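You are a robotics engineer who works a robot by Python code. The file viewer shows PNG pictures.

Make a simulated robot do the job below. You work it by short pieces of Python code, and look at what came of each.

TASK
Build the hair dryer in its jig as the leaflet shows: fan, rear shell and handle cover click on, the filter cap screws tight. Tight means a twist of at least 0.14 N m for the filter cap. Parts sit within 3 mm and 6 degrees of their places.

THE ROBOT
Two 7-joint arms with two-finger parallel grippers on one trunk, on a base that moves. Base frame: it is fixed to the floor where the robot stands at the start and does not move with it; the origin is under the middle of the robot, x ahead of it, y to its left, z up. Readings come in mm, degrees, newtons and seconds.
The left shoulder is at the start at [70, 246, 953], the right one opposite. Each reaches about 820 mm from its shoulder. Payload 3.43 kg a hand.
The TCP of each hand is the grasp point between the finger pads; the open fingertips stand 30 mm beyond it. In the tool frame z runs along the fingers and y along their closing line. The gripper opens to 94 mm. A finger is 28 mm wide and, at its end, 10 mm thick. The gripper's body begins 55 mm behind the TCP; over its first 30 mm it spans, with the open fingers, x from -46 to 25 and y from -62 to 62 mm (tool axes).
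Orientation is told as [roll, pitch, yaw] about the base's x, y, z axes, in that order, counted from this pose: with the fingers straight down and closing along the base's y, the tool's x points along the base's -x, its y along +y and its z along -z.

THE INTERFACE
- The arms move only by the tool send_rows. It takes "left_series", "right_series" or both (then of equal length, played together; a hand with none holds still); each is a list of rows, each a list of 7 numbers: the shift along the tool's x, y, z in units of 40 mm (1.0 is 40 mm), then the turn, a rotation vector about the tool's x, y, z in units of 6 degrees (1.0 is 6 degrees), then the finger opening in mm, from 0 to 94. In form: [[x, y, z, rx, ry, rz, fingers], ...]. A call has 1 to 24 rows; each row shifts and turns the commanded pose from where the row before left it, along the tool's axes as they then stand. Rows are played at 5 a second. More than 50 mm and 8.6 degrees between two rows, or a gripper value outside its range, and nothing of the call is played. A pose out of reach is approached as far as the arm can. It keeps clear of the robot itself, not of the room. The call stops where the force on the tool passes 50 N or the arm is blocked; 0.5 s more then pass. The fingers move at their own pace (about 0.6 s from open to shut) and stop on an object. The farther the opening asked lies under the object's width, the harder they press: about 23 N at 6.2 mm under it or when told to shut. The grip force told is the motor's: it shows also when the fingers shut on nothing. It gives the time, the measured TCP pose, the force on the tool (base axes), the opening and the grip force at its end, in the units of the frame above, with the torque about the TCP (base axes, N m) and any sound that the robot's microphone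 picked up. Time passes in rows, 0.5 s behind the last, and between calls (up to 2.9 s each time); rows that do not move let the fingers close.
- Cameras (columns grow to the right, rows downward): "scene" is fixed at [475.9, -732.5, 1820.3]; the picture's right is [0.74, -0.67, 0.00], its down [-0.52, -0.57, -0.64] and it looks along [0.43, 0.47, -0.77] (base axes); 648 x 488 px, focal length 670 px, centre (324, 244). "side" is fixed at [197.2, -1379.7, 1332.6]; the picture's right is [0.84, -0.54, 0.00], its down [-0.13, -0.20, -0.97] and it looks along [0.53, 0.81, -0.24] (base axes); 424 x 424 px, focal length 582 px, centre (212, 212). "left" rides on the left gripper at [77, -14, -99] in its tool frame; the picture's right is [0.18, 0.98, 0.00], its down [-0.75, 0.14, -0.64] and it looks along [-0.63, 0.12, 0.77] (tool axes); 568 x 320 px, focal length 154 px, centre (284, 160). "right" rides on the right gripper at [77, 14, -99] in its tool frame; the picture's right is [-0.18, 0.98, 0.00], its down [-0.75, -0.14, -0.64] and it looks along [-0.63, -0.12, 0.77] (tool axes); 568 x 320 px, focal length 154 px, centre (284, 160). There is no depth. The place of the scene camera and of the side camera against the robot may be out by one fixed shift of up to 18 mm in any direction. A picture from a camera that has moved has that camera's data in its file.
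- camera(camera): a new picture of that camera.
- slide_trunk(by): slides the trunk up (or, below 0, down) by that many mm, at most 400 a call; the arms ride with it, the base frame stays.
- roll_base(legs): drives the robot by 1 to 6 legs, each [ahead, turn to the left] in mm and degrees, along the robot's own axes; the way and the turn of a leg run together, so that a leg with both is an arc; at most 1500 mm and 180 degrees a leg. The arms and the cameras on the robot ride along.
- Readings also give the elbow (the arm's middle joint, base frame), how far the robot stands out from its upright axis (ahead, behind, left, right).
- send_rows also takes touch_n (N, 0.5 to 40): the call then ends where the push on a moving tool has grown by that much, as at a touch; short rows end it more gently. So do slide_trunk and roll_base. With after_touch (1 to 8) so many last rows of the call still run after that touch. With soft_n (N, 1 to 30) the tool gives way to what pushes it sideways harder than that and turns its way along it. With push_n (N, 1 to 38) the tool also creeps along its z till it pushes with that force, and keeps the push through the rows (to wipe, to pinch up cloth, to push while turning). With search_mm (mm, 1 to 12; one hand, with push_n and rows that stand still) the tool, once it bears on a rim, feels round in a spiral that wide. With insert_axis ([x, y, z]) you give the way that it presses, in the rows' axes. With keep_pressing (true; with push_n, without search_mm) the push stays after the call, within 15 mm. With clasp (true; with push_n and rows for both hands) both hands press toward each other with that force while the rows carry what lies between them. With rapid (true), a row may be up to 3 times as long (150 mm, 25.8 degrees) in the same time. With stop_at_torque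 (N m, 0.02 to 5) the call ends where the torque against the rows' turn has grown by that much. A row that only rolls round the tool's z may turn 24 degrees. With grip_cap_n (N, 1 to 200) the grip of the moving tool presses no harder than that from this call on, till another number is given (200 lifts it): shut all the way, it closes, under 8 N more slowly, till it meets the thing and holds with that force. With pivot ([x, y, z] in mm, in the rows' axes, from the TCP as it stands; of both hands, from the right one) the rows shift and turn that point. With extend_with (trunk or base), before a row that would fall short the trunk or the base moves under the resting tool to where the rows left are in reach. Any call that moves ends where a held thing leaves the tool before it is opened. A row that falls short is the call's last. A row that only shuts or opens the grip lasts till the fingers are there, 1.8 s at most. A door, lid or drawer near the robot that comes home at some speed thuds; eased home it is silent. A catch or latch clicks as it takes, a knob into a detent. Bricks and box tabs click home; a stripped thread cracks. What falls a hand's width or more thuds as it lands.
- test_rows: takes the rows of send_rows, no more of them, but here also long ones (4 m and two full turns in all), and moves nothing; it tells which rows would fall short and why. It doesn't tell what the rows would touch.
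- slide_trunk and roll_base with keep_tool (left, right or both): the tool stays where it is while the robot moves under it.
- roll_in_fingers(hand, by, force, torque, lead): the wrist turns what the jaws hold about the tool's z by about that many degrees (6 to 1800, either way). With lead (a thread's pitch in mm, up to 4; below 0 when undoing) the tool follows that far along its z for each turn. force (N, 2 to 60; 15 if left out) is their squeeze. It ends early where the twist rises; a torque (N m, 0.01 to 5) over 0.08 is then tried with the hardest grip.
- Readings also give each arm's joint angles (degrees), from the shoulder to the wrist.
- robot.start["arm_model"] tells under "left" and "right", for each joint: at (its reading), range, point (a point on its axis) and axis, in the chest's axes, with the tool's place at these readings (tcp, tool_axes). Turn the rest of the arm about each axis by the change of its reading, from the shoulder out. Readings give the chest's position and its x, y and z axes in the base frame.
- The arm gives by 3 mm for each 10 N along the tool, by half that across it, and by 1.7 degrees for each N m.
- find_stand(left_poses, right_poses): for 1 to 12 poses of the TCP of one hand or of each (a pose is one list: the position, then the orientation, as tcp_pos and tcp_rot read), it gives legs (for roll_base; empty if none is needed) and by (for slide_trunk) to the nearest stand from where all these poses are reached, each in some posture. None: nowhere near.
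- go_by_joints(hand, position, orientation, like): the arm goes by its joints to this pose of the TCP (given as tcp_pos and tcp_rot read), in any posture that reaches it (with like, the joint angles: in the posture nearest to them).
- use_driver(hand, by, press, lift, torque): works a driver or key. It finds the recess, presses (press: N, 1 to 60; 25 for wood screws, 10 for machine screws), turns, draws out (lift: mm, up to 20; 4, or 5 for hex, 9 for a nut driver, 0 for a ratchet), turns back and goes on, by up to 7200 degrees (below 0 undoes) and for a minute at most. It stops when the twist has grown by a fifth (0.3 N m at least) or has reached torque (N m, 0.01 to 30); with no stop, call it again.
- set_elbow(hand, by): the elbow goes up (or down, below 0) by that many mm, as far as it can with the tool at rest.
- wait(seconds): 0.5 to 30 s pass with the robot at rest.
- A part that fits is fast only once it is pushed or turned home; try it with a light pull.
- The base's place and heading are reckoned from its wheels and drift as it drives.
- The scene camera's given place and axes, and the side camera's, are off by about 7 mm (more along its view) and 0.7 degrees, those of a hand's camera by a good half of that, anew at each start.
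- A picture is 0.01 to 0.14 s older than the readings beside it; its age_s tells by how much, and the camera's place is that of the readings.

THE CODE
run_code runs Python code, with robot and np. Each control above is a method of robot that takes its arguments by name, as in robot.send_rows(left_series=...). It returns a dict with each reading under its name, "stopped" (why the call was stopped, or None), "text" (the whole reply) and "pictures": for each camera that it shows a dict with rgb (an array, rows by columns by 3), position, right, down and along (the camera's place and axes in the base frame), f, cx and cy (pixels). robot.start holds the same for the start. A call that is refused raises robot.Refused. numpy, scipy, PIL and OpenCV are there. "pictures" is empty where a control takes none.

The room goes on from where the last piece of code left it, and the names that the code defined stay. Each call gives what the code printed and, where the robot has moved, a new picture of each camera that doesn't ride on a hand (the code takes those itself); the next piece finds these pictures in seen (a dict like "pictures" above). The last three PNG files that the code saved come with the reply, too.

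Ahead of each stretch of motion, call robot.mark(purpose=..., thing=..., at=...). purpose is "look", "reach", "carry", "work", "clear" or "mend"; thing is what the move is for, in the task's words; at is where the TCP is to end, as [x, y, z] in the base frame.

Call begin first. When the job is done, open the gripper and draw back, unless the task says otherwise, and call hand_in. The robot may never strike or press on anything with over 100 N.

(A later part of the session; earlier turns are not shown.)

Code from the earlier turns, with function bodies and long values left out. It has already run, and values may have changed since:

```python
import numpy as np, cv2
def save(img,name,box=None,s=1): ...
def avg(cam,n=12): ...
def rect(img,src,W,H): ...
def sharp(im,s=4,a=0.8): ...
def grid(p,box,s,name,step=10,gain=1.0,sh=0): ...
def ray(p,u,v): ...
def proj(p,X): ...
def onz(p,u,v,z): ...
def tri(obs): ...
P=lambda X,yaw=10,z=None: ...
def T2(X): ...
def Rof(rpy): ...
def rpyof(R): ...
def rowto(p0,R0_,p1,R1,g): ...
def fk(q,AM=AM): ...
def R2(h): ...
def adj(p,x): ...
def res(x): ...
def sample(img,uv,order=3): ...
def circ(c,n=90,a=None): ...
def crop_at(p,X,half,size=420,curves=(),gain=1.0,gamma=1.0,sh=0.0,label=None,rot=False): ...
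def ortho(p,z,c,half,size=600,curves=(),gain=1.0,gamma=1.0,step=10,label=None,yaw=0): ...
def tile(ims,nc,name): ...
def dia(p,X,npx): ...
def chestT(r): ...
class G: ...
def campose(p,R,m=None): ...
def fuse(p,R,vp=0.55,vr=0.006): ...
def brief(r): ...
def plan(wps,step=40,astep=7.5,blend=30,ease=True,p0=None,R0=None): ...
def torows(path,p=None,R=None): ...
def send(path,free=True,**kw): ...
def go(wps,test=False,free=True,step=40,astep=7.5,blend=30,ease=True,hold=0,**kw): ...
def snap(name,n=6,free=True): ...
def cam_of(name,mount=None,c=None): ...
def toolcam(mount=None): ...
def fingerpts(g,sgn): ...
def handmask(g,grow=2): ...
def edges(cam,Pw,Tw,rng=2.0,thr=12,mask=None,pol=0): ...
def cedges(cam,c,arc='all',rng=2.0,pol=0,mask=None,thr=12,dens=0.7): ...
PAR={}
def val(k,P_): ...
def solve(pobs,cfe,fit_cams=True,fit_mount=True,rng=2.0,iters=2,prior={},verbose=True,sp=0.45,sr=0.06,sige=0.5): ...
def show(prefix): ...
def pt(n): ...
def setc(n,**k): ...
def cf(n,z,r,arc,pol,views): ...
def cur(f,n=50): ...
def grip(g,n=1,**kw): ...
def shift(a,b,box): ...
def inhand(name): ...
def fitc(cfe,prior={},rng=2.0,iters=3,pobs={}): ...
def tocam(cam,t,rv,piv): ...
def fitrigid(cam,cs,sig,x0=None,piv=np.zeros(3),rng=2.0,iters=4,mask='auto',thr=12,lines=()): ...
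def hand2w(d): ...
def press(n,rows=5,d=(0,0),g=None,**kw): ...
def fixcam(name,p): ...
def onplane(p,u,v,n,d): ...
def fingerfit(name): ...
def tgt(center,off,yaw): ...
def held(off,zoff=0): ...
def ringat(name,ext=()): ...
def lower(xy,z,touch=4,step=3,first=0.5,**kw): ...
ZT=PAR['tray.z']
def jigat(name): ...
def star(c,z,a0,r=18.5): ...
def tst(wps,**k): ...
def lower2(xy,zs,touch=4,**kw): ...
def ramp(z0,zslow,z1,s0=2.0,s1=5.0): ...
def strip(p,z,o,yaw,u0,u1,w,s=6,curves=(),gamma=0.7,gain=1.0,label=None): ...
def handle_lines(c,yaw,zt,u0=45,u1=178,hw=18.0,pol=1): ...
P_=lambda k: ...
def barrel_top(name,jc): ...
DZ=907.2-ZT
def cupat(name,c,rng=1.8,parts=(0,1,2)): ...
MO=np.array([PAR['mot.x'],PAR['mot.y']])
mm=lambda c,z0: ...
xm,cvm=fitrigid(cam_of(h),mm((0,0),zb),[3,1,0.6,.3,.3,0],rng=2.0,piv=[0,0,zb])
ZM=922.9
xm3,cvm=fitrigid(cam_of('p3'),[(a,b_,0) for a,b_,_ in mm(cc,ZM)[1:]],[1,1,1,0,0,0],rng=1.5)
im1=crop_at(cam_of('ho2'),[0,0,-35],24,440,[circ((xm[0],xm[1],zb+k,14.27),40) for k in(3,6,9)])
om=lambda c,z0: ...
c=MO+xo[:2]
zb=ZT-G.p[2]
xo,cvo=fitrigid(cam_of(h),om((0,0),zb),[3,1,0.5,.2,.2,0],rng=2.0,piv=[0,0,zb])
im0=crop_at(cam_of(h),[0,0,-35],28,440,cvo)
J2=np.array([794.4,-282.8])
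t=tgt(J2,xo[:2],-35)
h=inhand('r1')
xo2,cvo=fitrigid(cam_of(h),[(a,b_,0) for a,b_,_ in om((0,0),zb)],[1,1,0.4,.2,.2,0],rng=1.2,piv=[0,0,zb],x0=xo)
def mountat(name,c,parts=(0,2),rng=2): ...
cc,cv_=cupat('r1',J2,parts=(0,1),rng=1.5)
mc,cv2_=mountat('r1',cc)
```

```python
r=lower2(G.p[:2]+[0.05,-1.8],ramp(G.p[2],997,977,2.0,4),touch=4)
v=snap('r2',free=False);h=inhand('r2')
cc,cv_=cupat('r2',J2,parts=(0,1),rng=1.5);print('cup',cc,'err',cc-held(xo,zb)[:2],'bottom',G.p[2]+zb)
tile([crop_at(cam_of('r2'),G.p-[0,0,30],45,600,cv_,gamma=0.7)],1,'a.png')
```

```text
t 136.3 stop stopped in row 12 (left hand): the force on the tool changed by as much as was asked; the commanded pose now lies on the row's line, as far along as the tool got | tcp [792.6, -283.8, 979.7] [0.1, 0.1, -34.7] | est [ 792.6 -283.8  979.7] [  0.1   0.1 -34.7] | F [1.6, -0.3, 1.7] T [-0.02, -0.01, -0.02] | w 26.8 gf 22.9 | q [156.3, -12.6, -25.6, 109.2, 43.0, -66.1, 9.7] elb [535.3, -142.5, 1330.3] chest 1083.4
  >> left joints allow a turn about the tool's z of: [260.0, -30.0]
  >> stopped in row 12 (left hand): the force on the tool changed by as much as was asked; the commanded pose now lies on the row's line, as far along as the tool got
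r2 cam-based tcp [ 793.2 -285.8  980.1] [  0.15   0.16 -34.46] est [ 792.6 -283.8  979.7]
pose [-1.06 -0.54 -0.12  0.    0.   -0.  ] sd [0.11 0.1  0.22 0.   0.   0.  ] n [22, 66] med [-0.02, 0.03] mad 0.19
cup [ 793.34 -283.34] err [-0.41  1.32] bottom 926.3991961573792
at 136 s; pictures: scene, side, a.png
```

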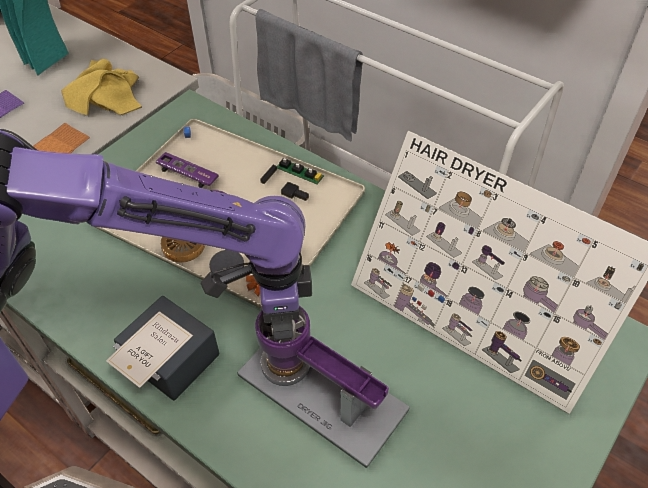

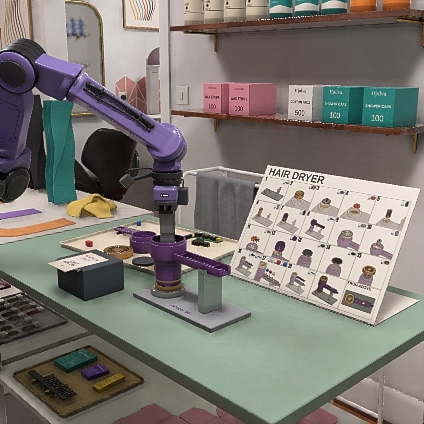

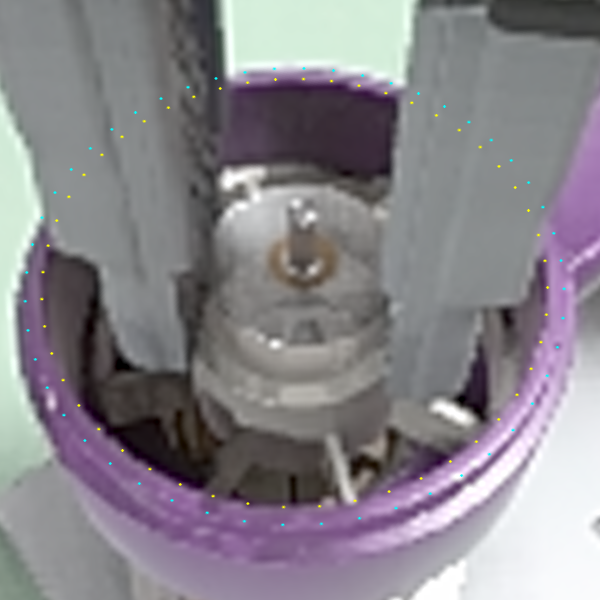

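```python
G.p=np.array([792.8,-284.3,979.9])
robot.mark(purpose='clear',thing='motor',at=[793,-284,1020])
send([(G.p.copy(),G.R.copy(),38)],free=False)
v=snap('r3',free=False)
cc,cv_=cupat('r3',J2,parts=(0,1),rng=1.5);print('cup',cc)
tile([crop_at(cam_of(inhand(n)),[0,0,-25],28,600,[],gamma=0.8) for n in('r2','r3')],2,'a.png')
F=pt('p_fan');print(F)
prof=[(F[2],5),(F[2]-7,10),(ZT,10),(ZT+12,33)]
tile([crop_at(cam_of(n),[F[0],F[1],833],40,440,[circ((F[0],F[1],z,r_),24) for z,r_ in prof],label=n) for n in('D','S','a1','a2','b1','c1')],3,'b.png')
```

```text
t 136.9 stop None | tcp [792.6, -283.9, 979.4] [0.0, 0.1, -34.7] | est [ 792.8 -284.3  979.9] [  0.1   0.1 -34.7] | F [0.0, 0.0, 0.3] T [0.0, 0.01, 0.01] | w 37.8 gf 0.0 | q [156.3, -12.6, -25.6, 109.3, 43.0, -66.0, 9.7] elb [535.3, -142.5, 1330.3] chest 1083.5
  >> left joints allow a turn about the tool's z of: [260.0, -30.0]
r3 cam-based tcp [ 793.2 -285.8  979.9] [  0.14   0.13 -34.45] est [ 792.8 -284.3  979.9]
pose [-0.68 -1.   -0.05  0.    0.   -0.  ] sd [0.11 0.11 0.21 0.   0.   0.  ] n [22, 67] med [-0.12, 0.03] mad 0.16
cup [ 793.72 -283.8 ]
[ 871.9  -122.45  843.15]
at 137 s; pictures: scene, side, a.png, b.png
```

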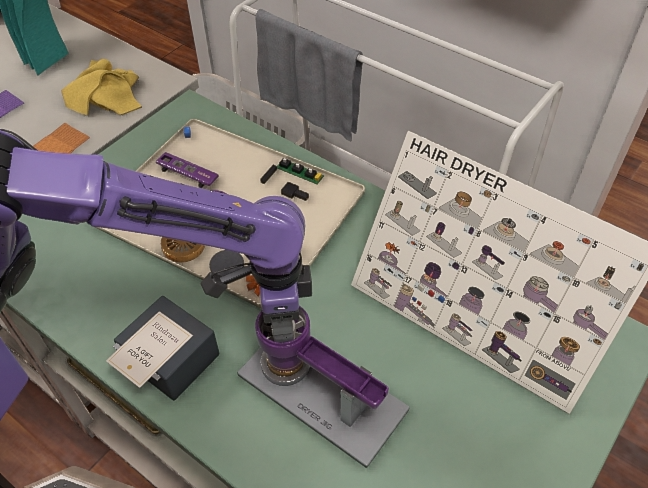

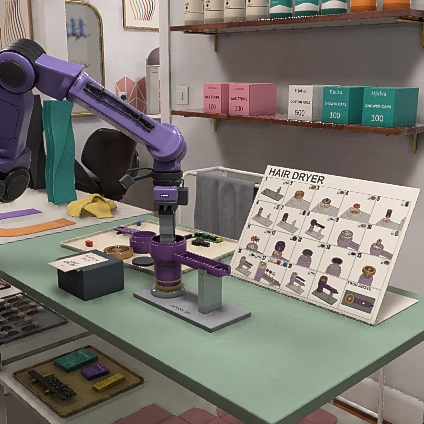

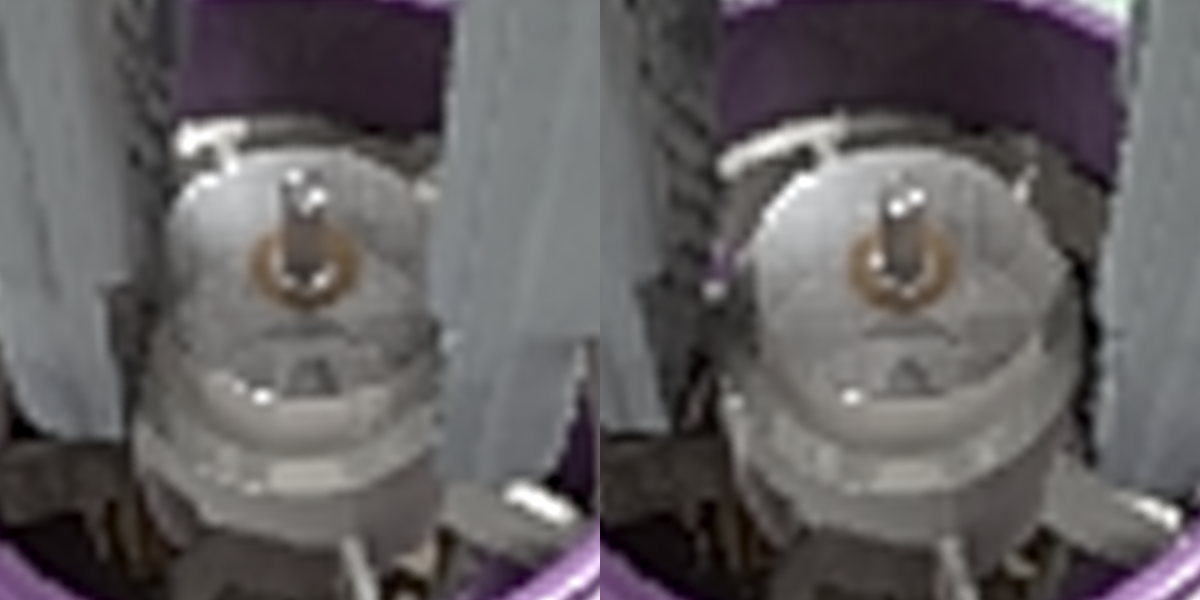

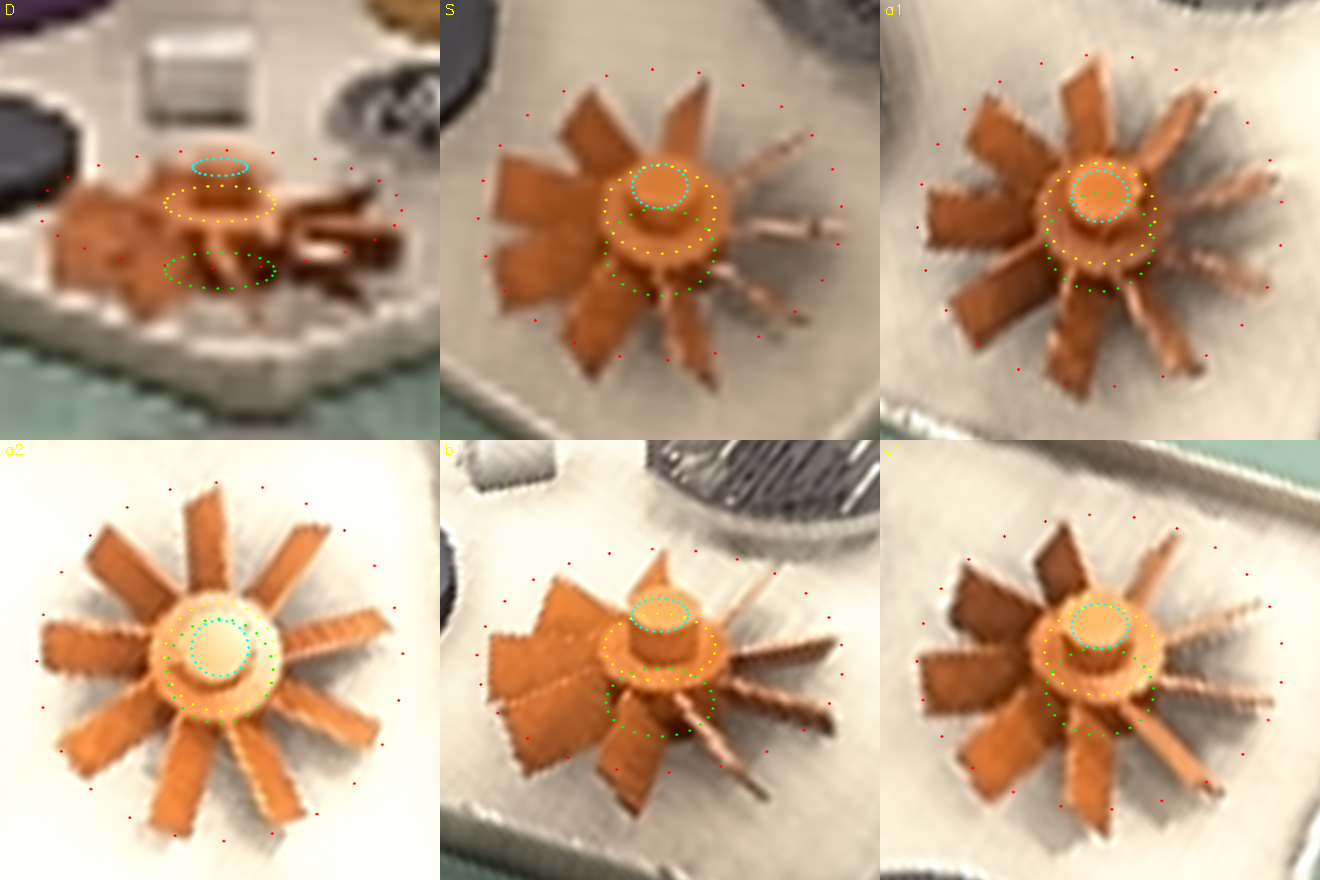

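```python
ZMO=957.6
mc3=held(xo)[:2]
x,cv_=fitrigid(cam_of('r3'),[((*mc3,ZMO,13.75),'far',-1),((*mc3,ZMO+0.3,5.0),'near',1)],[1,1,0.3,0,0,0],rng=1.2)
mc3=mc3+x[:2];print('motor',mc3,'minus cup',mc3-cc);cc3=cc.copy()
im0=crop_at(cam_of('r3'),[*mc3,ZMO],22,440,cv_,gamma=0.8)
robot.mark(purpose='reach',thing='fan',at=[F[0],F[1],868])
go([([792.8,-284.3,1000],None,38),([792.8,-284.3,1022],None,38),([835,-200,1005],None,24),([F[0],F[1],935],[0,0,-35],24),([F[0],F[1],895],None,24)],blend=25,hold=2,test=True)
v=snap('s1')
CF=[('fan.x','fan.y','fan.zh','fan.r','all',0,['s1','a2','c1','b1','S']),('fan.x','fan.y','fan.zk','fan.rk','near',-1,['s1','a2','c1','b1','a1'])]
setc('fan',x=F[0],y=F[1],zh=836,r=12,zk=843.3,rk=6);fitc(CF,rng=1.5)
F=np.array([PAR['fan.x'],PAR['fan.y']])
xf,cvf=fitrigid(cam_of('s1'),[((*F,PAR['fan.zh'],PAR['fan.r']),'all',0),((*F,PAR['fan.zk'],PAR['fan.rk']),'near',-1)],[2,2,0.3,0,0,0],rng=1.5)
tile([im0,crop_at(cam_of('s1'),[*F,835],36,440,cvf),crop_at(cam_of('b1'),[*F,835],36,440,[cur(f,24) for f in CF])],3,'a.png')
```

```text
pose [ 0.55  0.02  0.14 -0.   -0.    0.  ] sd [0.23 0.17 0.29 0.   0.   0.  ] n [30, 10] med [-0.14, -0.15] mad 0.17
motor [ 794.52 -285.27] minus cup [ 0.8  -1.48]
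t 139.4 stop None | tcp [873.6, -121.1, 895.4] [-0.2, 0.2, -35.0] | est [ 872.9 -121.7  895.2] [ -0.11   0.11 -35.  ] | F [0.2, -0.1, -0.5] T [0.01, -0.02, -0.02] | w 24.1 gf 0.1 | q [153.2, 9.3, -42.3, 115.8, 30.2, -46.2, -18.5] elb [643.5, -94.1, 1324.4] chest 1083.0
  >> left joints allow a turn about the tool's z of: [190.0, -210.0]
s1 cam-based tcp [ 874.3 -121.7  894.2] [ -0.15   0.2  -35.05] est [ 873.4 -121.7  894.9]
{'fan.r': (11.93, 0.07), 'fan.rk': (6.36, 0.22), 'fan.x': (872.6, 0.1), 'fan.y': (-122.77, 0.09), 'fan.zh': (835.3, 0.17), 'fan.zk': (844.22, 0.42)} n 200 med 0.15
pose [-0.54 -0.44  0.02  0.   -0.   -0.  ] sd [0.18 0.17 0.29 0.   0.   0.  ] n [36, 9] med [0.0, -0.12] mad 0.23
at 139 s; pictures: scene, side, a.png
```

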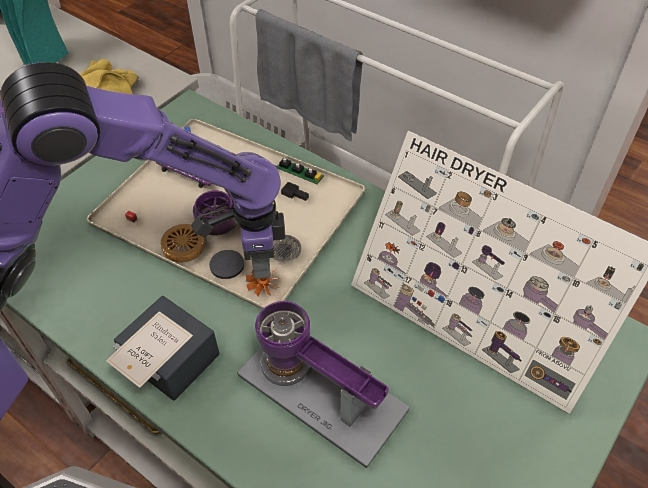

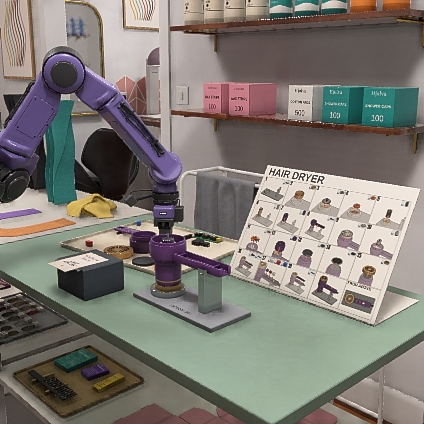

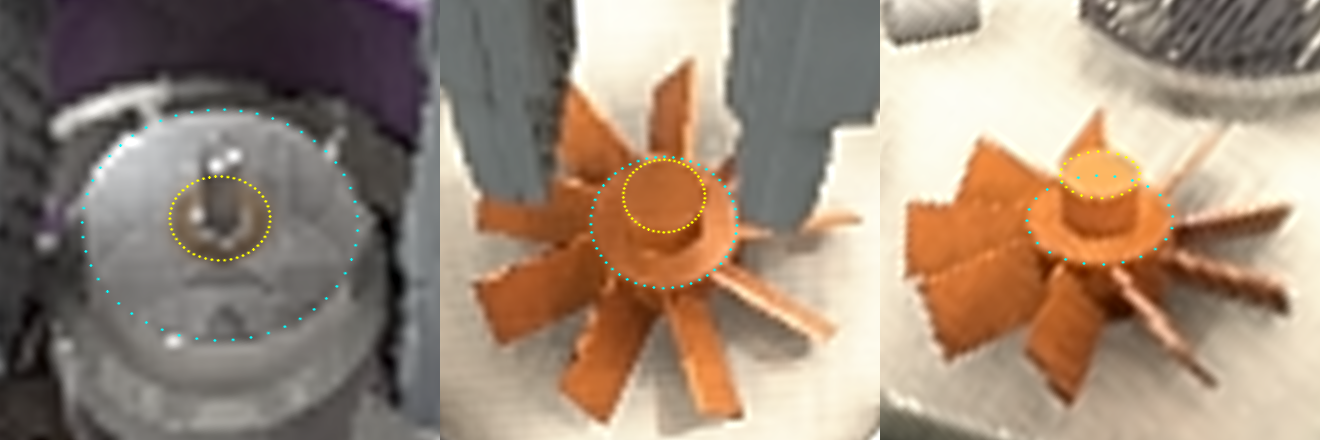

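```python
c=F+xf[:2];G.vr+=0.003;Rt=Rof([0.03,-0.05,-35])
r=send([(np.r_[c,z],Rt,21) for z in(890,885,880,876,873,871,869.5,868,866.5,865)],touch_n=2.5)
r=send([(G.p.copy(),G.R.copy(),0)],free=False)
v=snap('s2',free=False);h=inhand('s2')
zb=ZT-G.p[2]
setc('hf',x=0,y=0)
xf,cvf=fitrigid(cam_of(h),[((0,0,zb+12.3,11.93),'near',0),((0,0,zb+20.9,6.3),'near',0)],[2,0.5,0.3,0,0,0],rng=1.5)
tile([crop_at(cam_of(h),[0,0,-33],38,600,cvf,gamma=0.8),ortho(cam_of(h),zb+12.3,[0,0],38,600,gamma=0.8,step=5,curves=[circ((0,0,zb+12.3,32),60)])],2,'a.png')
```

```text
t 142.1 stop stopped in row 10 (left hand): the force on the tool changed by as much as was asked; the commanded pose now lies on the row's line, as far along as the tool got | tcp [871.6, -124.9, 866.9] [0.2, -0.3, -35.1] | est [ 871.6 -124.9  866.9] [  0.2  -0.3 -35.1] | F [-0.6, -0.3, -0.3] T [0.03, -0.02, 0.0] | w 21.2 gf 0.0 | q [150.1, 11.5, -40.3, 116.2, 29.6, -40.5, -20.4] elb [656.5, -99.6, 1313.8] chest 1083.0
  >> left joints allow a turn about the tool's z of: [190.0, -210.0]
  >> stopped in row 10 (left hand): the force on the tool changed by as much as was asked; the commanded pose now lies on the row's line, as far along as the tool got
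t 142.6 stop None | tcp [871.8, -125.0, 867.3] [0.3, -0.3, -35.1] | est [ 871.6 -124.9  866.9] [  0.2  -0.3 -35.1] | F [0.4, 0.0, 2.3] T [0.05, -0.08, -0.04] | w 11.1 gf 23.2 | q [150.1, 11.4, -40.4, 116.2, 29.6, -40.5, -20.3] elb [654.6, -102.6, 1311.9] chest 1083.0
  >> left joints allow a turn about the tool's z of: [190.0, -210.0]
s2 cam-based tcp [ 873.  -123.4  867.2] [  0.31  -0.28 -35.02] est [ 871.6 -124.9  866.9]
pose [-0.37  0.07 -0.    0.    0.    0.  ] sd [0.3  0.46 0.3  0.   0.   0.  ] n [2, 3] med [-0.0, 0.09] mad 0.09
at 143 s; pictures: scene, side, a.png
```

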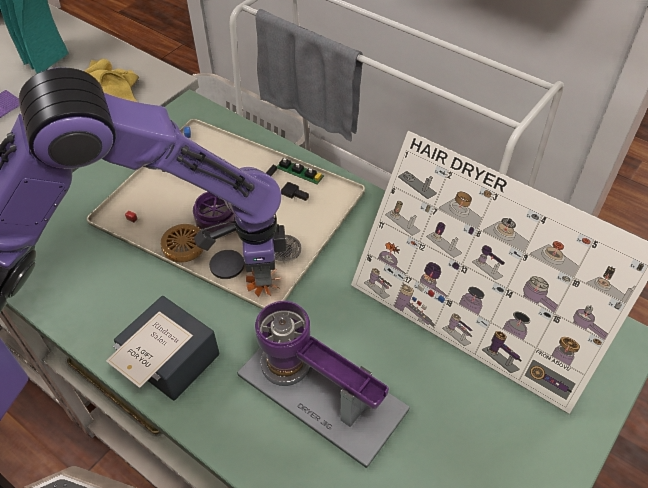

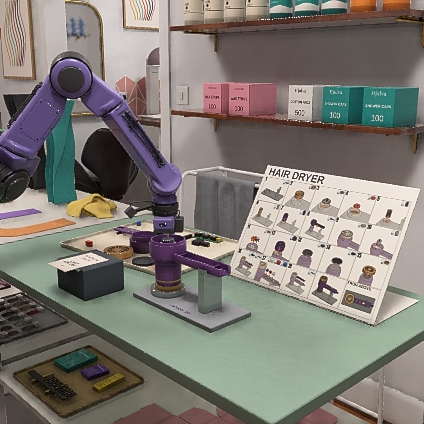

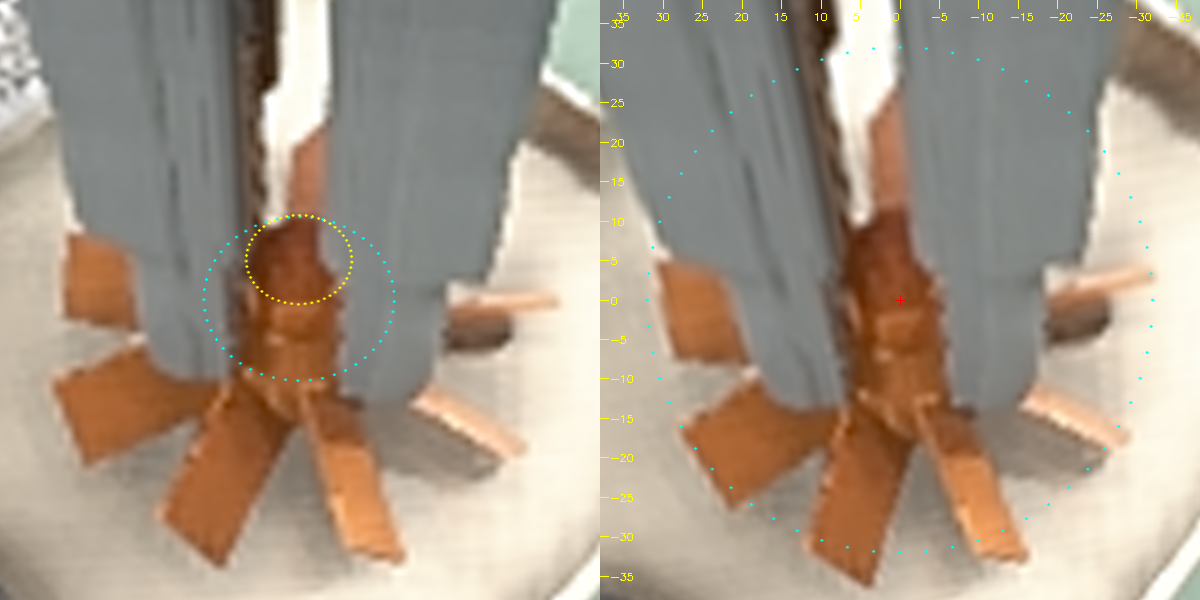

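```python
Fs=F+[-0.54,-0.44]
tile([ortho(cam_of('s1'),835.3,Fs,40,660,gamma=0.9,step=5,yaw=-35),ortho(cam_of('hs2'),835.3-867.2,[0,0],40,660,gamma=0.9,step=5)],2,'a.png')
tile([ortho(cam_of('a2'),835.3,F,40,660,gamma=1.2,step=5,yaw=-35),ortho(cam_of('b1'),835.3,F,40,660,gamma=1.2,step=5,yaw=-35)],2,'b.png')
```

```text
at 143 s; pictures: a.png, b.png
```

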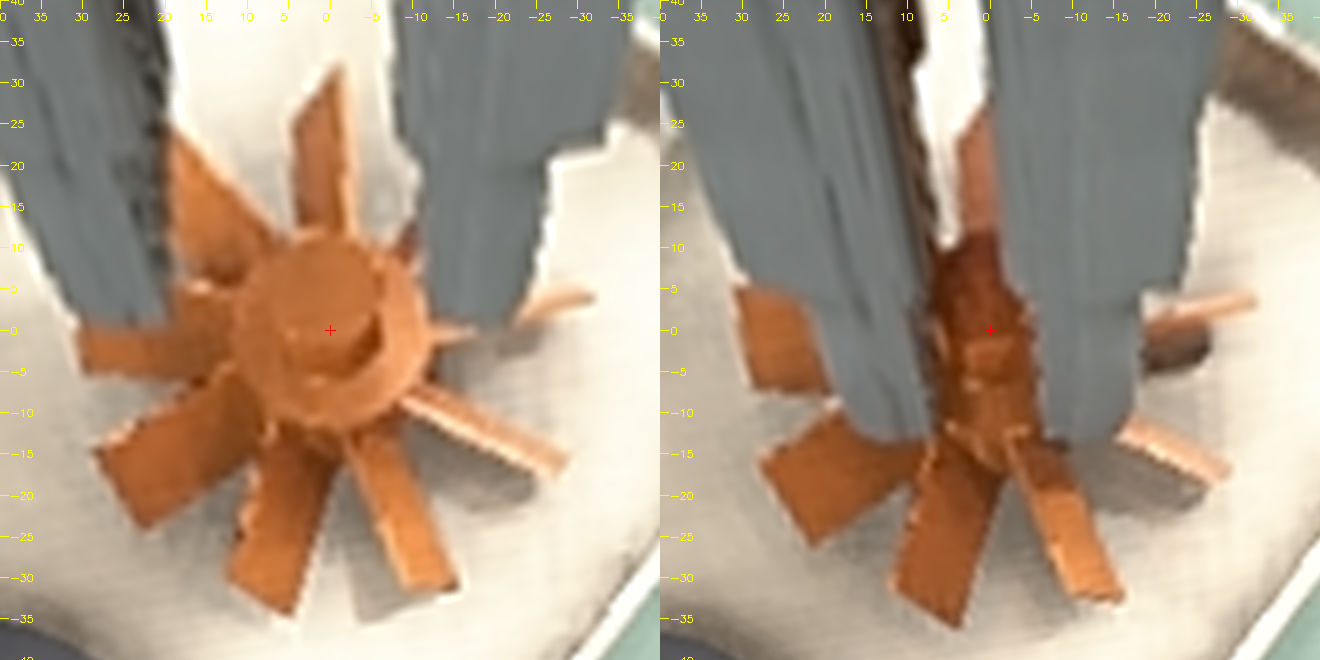

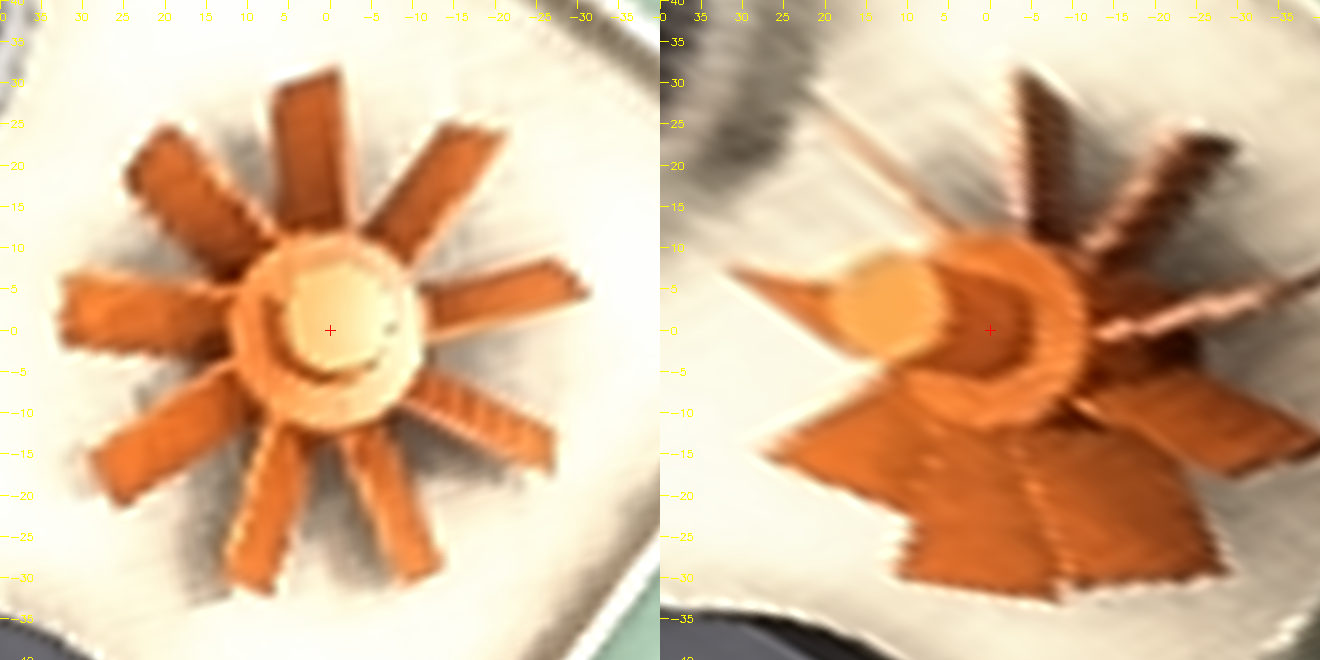

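```python
of=np.array([-0.7,-0.25]);G.p=np.array([872.4,-124.1,867.1]);G.R=Rof([0.27,-0.28,-35.05]);zb=ZT-G.p[2]
SH=np.array([794.6,-283.9])
t=tgt(SH,of,-35)
robot.mark(purpose='carry',thing='fan',at=[*t,1002])
r=go([([*G.p[:2],960],None),([850,-175,1030],[0,0,-35]),([*t,1036],None),([*t,1018],None)],blend=50,hold=2,test=True)
v=snap('t1');h=inhand('t1')
cc,cv_=cupat('t1',J2,parts=(1,),rng=1.5)
x,cv2_=fitrigid(cam_of('t1'),[((*cc,P_('z1')+DZ,P_('ri')),'near',1),((*cc,P_('zs')+DZ,P_('rs')),'near',0)],[2,2,0.3,0,0,0],rng=1.2);cc=cc+x[:2]
x3,_=fitrigid(cam_of('r3'),[((*cc3,P_('z1')+DZ,P_('ri')),'near',1)],[2,2,0.3,0,0,0],rng=1.2);print('motor minus near-rim centre in r3',mc3-cc3-x3[:2])
hc=held(of,zb)[:2];ms=cc+mc3-cc3-x3[:2];print('cup',cc,'shaft',ms,'err',ms-hc,'bottom',G.p[2]+zb)
tile([crop_at(cam_of('t1'),G.p-[0,0,55],45,660,cv2_,gamma=0.8),ortho(cam_of('t1'),ZMO,hc,30,660,gamma=0.8,step=5,yaw=-35,curves=[circ((*ms,ZMO,13.75),40),circ((*ms,947.8,18.15),40)])],2,'a.png')
```

```text
t 145.2 stop None | tcp [794.5, -285.6, 1019.7] [-0.2, 0.0, -35.1] | est [ 794.9 -285.  1019. ] [ -0.11   0.   -35.05] | F [0.5, 0.1, 0.3] T [0.0, 0.01, 0.01] | w 11.1 gf 22.9 | q [158.9, -14.5, -27.8, 106.4, 45.6, -74.1, 11.7] elb [520.2, -137.5, 1337.7] chest 1083.1
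  >> left joints allow a turn about the tool's z of: [270.0, -30.0]
t1 cam-based tcp [ 794.8 -285.3 1019.6] [ -0.12   0.12 -34.94] est [ 794.8 -285.1 1019.2]
pose [-1.05 -1.14 -0.11  0.    0.   -0.  ] sd [0.11 0.1  0.31 0.   0.   0.  ] n [85] med [0.02] mad 0.21
pose [ 0.35  0.25 -0.09  0.    0.    0.  ] sd [0.12 0.13 0.29 0.   0.   0.  ] n [41, 31] med [0.02, 0.23] mad 0.22
pose [-0.01 -0.04 -0.04  0.    0.   -0.  ] sd [0.12 0.12 0.29 0.   0.   0.  ] n [45] med [0.01] mad 0.11
motor minus near-rim centre in r3 [ 0.81 -1.44]
cup [ 793.71 -283.69] shaft [ 794.52 -285.13] err [ 0.47 -0.2 ] bottom 975.3958552457041
at 145 s; pictures: scene, side, a.png
```

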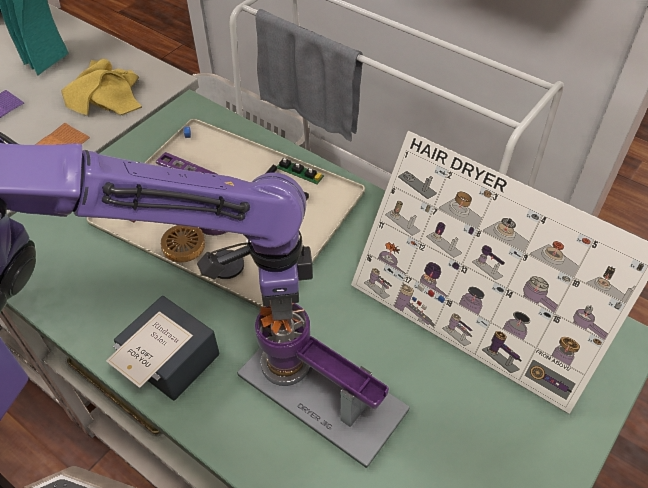

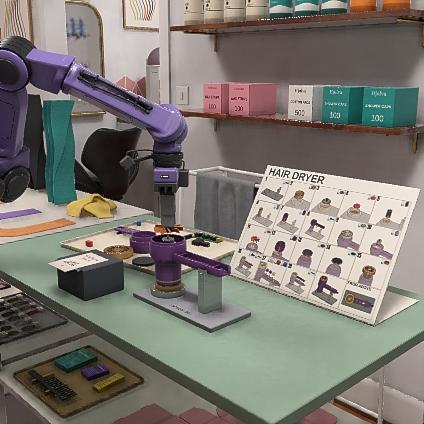

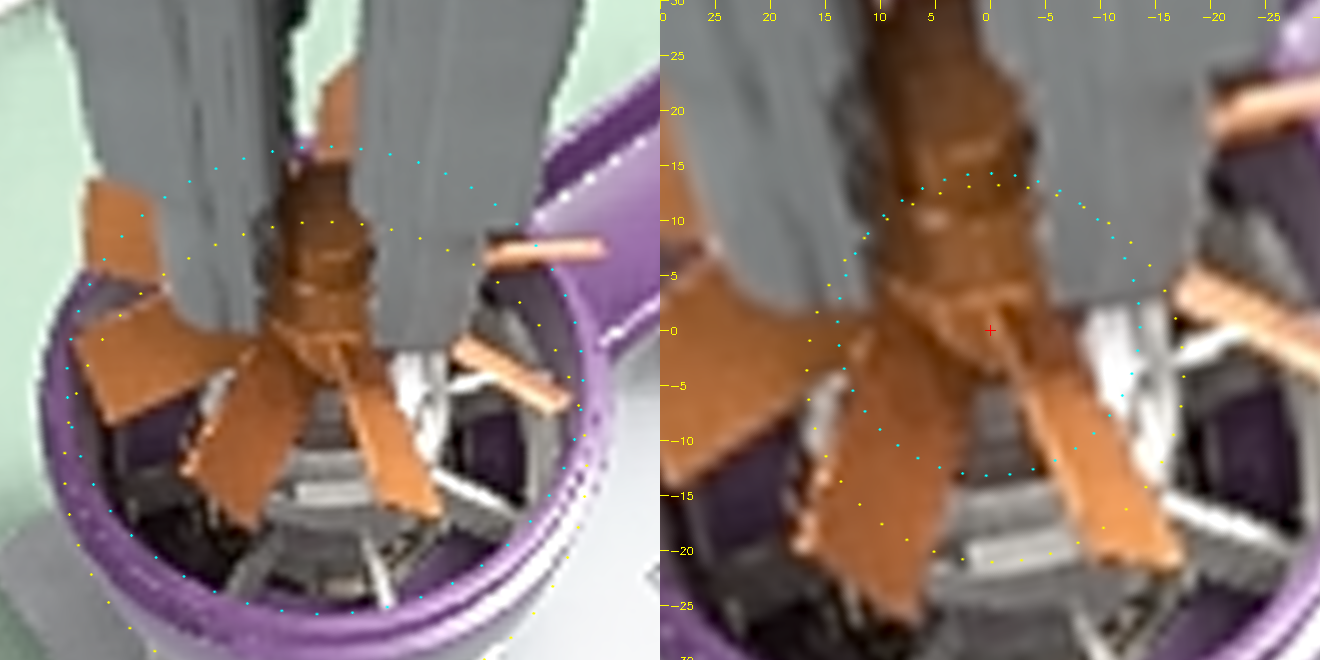

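```python
r=lower2(G.p[:2]+[0.2,-0.05],ramp(G.p[2],1008,998,1.8,2),touch=3)
v=snap('t2',free=False);h=inhand('t2')
x,cv2_=fitrigid(cam_of('t2'),[((*cc,P_('z1')+DZ,P_('ri')),'near',1)],[2,2,0.3,0,0,0],rng=1.8);ms=cc+x[:2]+[0.81,-1.44]
print('err',ms-held(of,zb)[:2],'bottom',G.p[2]+zb)
tile([crop_at(cam_of('t2'),G.p-[0,0,45],45,600,cv2_,gamma=0.8)],1,'a.png')
```

```text
t 147.9 stop stopped in row 11 (left hand): the force on the tool changed by as much as was asked; the commanded pose now lies on the row's line, as far along as the tool got | tcp [795.0, -283.7, 1003.6] [-0.2, 0.0, -35.1] | est [ 795.  -283.7 1003.6] [ -0.2   0.  -35.1] | F [1.2, 0.3, -1.0] T [-0.02, 0.02, -0.01] | w 11.1 gf 23.3 | q [157.7, -14.1, -27.4, 107.6, 45.2, -71.0, 10.1] elb [526.3, -139.9, 1339.1] chest 1083.1
  >> left joints allow a turn about the tool's z of: [260.0, -30.0]
  >> heard: snap
  >> stopped in row 11 (left hand): the force on the tool changed by as much as was asked; the commanded pose now lies on the row's line, as far along as the tool got
t2 cam-based tcp [ 795.2 -283.7 1002.7] [ -0.01   0.09 -35.03] est [ 795.  -283.7 1003.6]
pose [-0.47  0.35  0.03 -0.   -0.    0.  ] sd [0.14 0.15 0.3  0.   0.   0.  ] n [44] med [-0.03] mad 0.15
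err [-0.15 -1.15] bottom 959.7923258401985
at 148 s; pictures: scene, side, a.png
```

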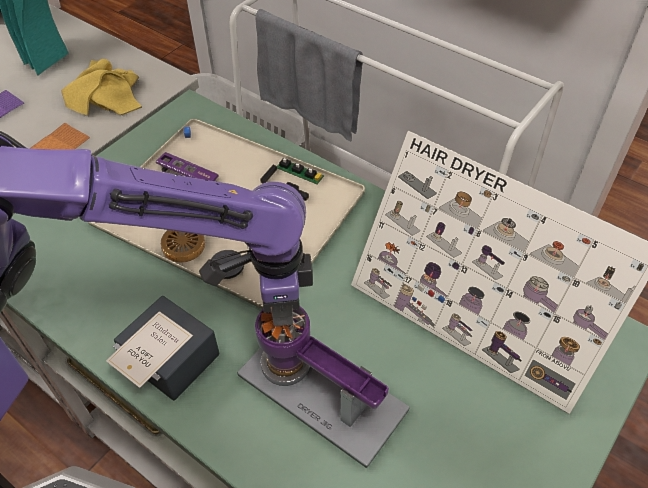

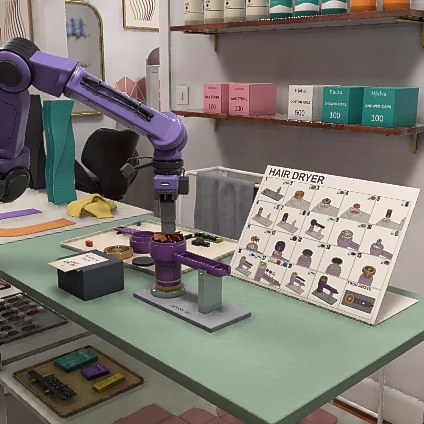

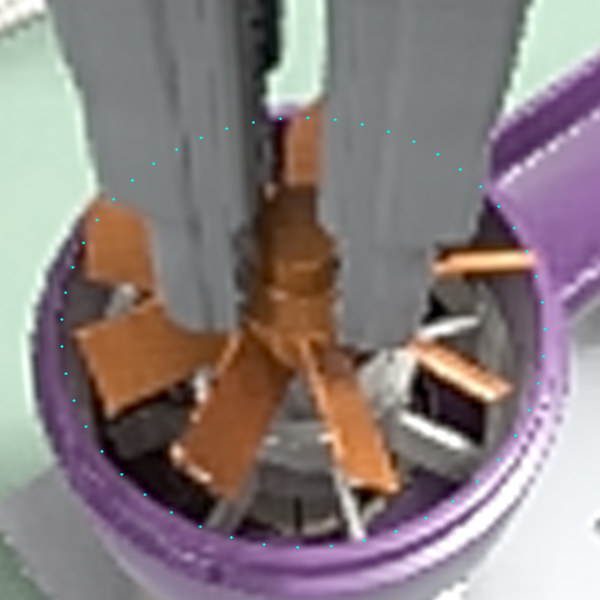

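```python
G.p=np.array([795.1,-283.7,1003.2])
robot.mark(purpose='work',thing='fan',at=[795,-284,1003])
r=press(12,5);v=snap('t3',free=False)
zs=G.p[2]
r=send([(G.p+[0,0,dz],G.R.copy(),0) for dz in(1.5,3,4.5,4.5,4.5,4.5)],free=False,touch_n=None) if False else send([(G.p+[0,0,dz],G.R.copy(),0) for dz in(1.5,3,4,4,4,4)],free=False)
v=snap('t4',free=False)
tile([crop_at(cam_of(inhand(n)),[-8,0,-45],26,600,[],gamma=0.8) for n in('t3','t4')],2,'a.png')
D5=avg('side',8);tile([crop_at(fixcam('D',D5),[795,-283,960],55,600,[],gain=1.3)],1,'b.png')
```

```text
t 149.2 stop None | tcp [794.1, -284.0, 1002.8] [0.1, -0.3, -35.0] | est [ 794.1 -284.  1002.8] [  0.1  -0.3 -35. ] | F [0.2, -0.4, 12.4] T [0.0, 0.05, -0.02] | w 11.1 gf 23.2 | q [157.5, -14.0, -27.3, 107.6, 45.1, -70.5, 9.9] elb [529.9, -141.6, 1334.1] chest 1083.0
  >> left joints allow a turn about the tool's z of: [260.0, -30.0]
t3 cam-based tcp [ 794.8 -284.  1001.9] [  0.02  -0.3  -35.03] est [ 794.1 -284.  1002.8]
t 150.4 stop None | tcp [794.2, -284.2, 1002.9] [0.1, -0.2, -35.0] | est [ 794.1 -284.  1006.8] [  0.1  -0.3 -35. ] | F [0.0, 0.5, 4.5] T [-0.01, -0.05, 0.0] | w 11.1 gf 23.1 | q [157.7, -14.0, -27.2, 107.7, 45.0, -70.6, 10.1] elb [525.1, -143.7, 1335.4] chest 1082.1
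  >> left joints allow a turn about the tool's z of: [260.0, -30.0]
t4 cam-based tcp [ 794.8 -284.2 1002. ] [  0.02  -0.18 -35.03] est [ 794.1 -284.  1006.8]
at 150 s; pictures: scene, side, a.png, b.png
```

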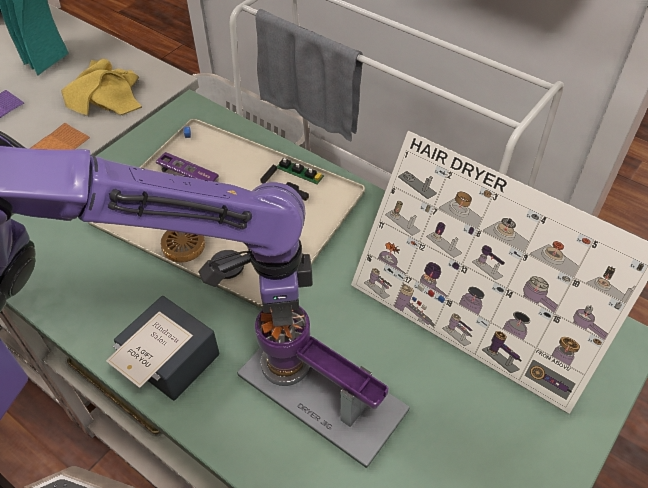

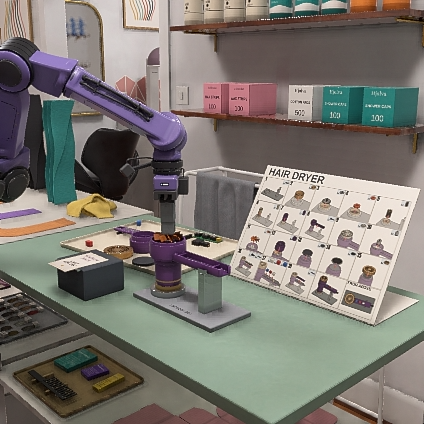

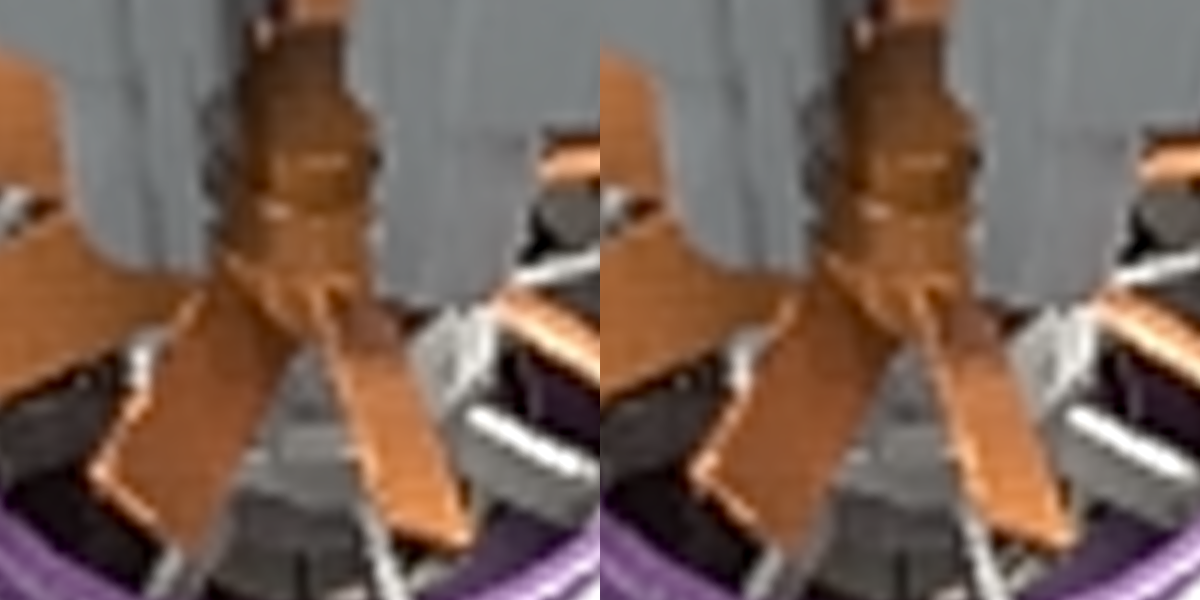

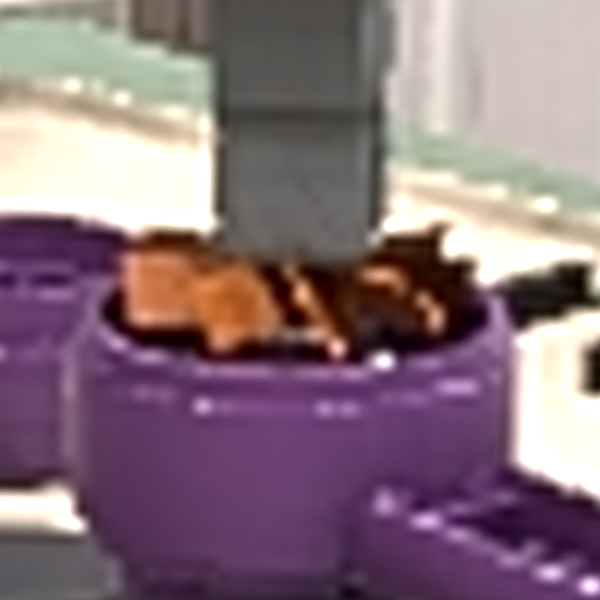

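```python
G.p=np.array([794.5,-284.1,1000.2])
r=send([(G.p+[0,0,dz],G.R.copy(),0) for dz in(2,4,5.7,5.7,5.7,5.7)],free=False)
v=snap('t5',free=False)
tile([crop_at(cam_of(inhand(n)),[-8,0,-45],26,600,[],gamma=0.8) for n in('t4','t5')],2,'a.png')
```

```text
t 151.7 stop None | tcp [795.0, -284.3, 1005.9] [0.0, 0.1, -35.0] | est [ 794.5 -284.1 1005.9] [  0.1  -0.3 -35. ] | F [0.6, 0.1, -1.3] T [-0.03, -0.01, 0.01] | w 11.1 gf 22.8 | q [158.0, -14.0, -27.3, 107.4, 45.0, -71.4, 10.6] elb [526.8, -140.7, 1334.5] chest 1082.5
  >> left joints allow a turn about the tool's z of: [260.0, -30.0]
t5 cam-based tcp [ 795.4 -283.5 1006.7] [ -0.     0.08 -35.03] est [ 794.5 -284.1 1005.9]
at 152 s; pictures: scene, side, a.png
```

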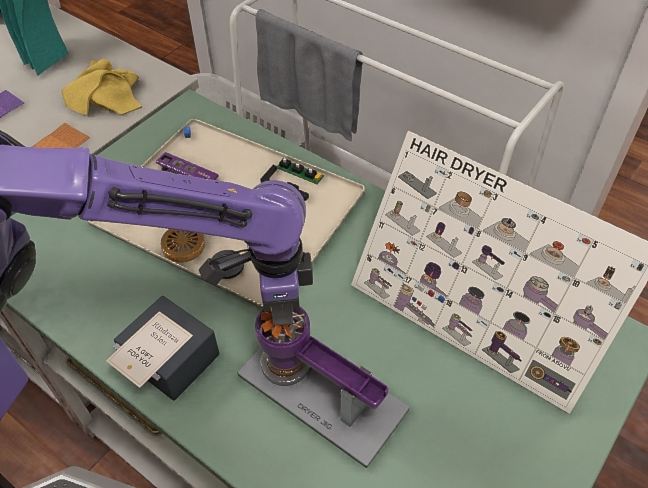

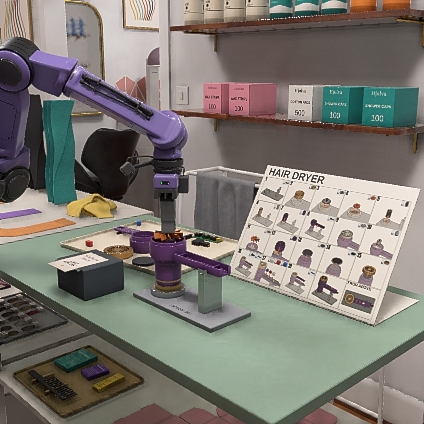

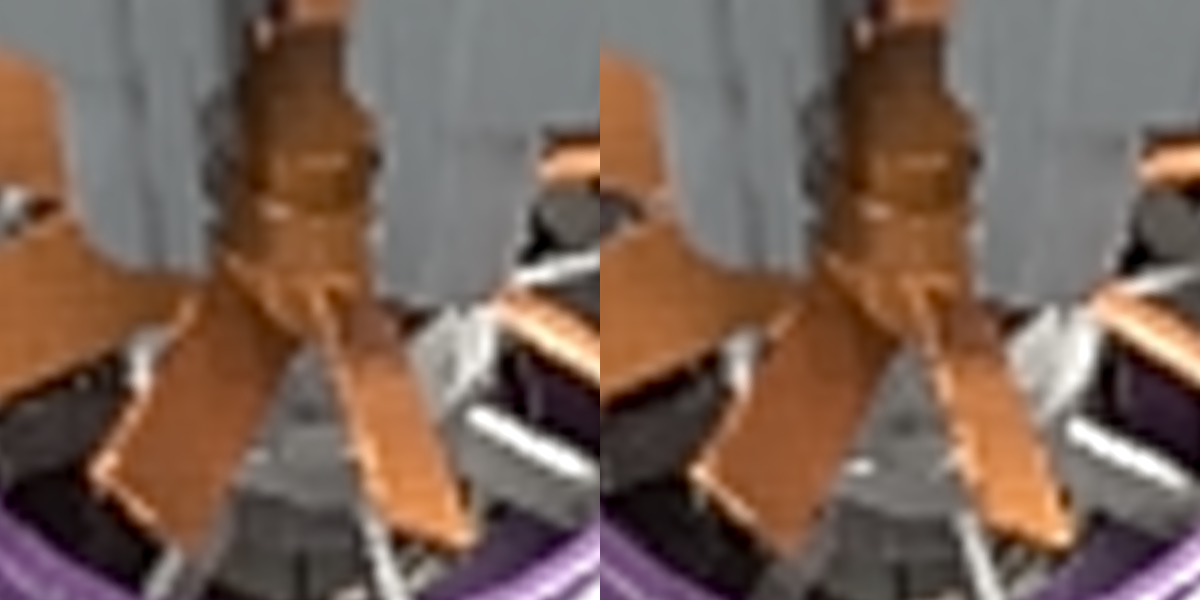

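```python
r=lower2(G.p[:2],[1004.5,1003,1001.5,1000],touch=3)
robot.mark(purpose='clear',thing='fan',at=[795,-284,1035])
send([(G.p.copy(),G.R.copy(),24)],free=False);v=snap('t6',free=False)
RS=np.array([PAR['rear.x'],PAR['rear.y']])
setc('rear',z2=865,ri=32.5,rn=36,z1=853,rb=42)
fr=[cf('rear','z2','ri','far',1,['S','g1','c2','a2','c1','g2']),cf('rear','z2','rn','far',1,['S','c2','c1','o1']),cf('rear',ZT,'rb','near',1,['S','D','a1','a2','c1','c2','e1','o1'])]
fitc(fr,rng=3)
RS=np.array([PAR['rear.x'],PAR['rear.y']]);print(pt('p_rear'))
tile([crop_at(cam_of(n),[*RS,848],52,440,[cur(f) for f in fr]+[circ((*RS,853,42))],label=n,gamma=0.7) for n in('D','S','c2','g1','a2','b1')],3,'a.png')
ME=np.array([PAR['mesh.x'],PAR['mesh.y']]);CP=np.array([PAR['cap.x'],PAR['cap.y']]);FO=np.array([PAR['foam.x'],PAR['foam.y']])
tile([crop_at(cam_of(n),[*c,830],45,440,[],label=n) for n,c in(('D',ME),('a4',ME),('g2',ME),('D',CP),('c2',CP),('m1',CP))],3,'b.png')
```

```text
t 153.4 stop stopped in row 4 (left hand): the force on the tool changed by as much as was asked; the commanded pose now lies on the row's line, as far along as the tool got | tcp [795.7, -284.3, 1002.5] [0.0, 0.1, -35.0] | est [ 795.7 -284.3 1002.5] [ -0.    0.1 -35. ] | F [0.4, -0.5, 0.0] T [-0.01, -0.05, -0.01] | w 11.1 gf 23.2 | q [157.7, -13.9, -27.2, 107.5, 44.9, -70.8, 10.3] elb [525.8, -140.6, 1336.9] chest 1082.5
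  >> left joints allow a turn about the tool's z of: [260.0, -30.0]
  >> stopped in row 4 (left hand): the force on the tool changed by as much as was asked; the commanded pose now lies on the row's line, as far along as the tool got
t 153.9 stop None | tcp [795.8, -284.4, 1002.3] [0.0, 0.1, -35.0] | est [ 795.7 -284.3 1002.5] [ -0.    0.1 -35. ] | F [0.5, 0.6, 0.4] T [0.0, -0.02, 0.03] | w 23.3 gf 0.1 | q [157.7, -13.9, -27.1, 107.5, 44.9, -70.8, 10.3] elb [525.8, -140.6, 1336.9] chest 1082.5
  >> left joints allow a turn about the tool's z of: [260.0, -30.0]
t6 cam-based tcp [ 794.6 -284.1 1002.4] [ -0.04  -0.07 -35.  ] est [ 795.7 -284.3 1002.5]
{'rear.rb': (41.29, 0.06), 'rear.ri': (32.57, 0.05), 'rear.rn': (35.84, 0.07), 'rear.x': (899.14, 0.04), 'rear.y': (60.12, 0.04), 'rear.z2': (868.33, 0.07)} n 658 med 0.15
[898.44  60.16 855.31]
at 154 s; pictures: scene, side, a.png, b.png
```

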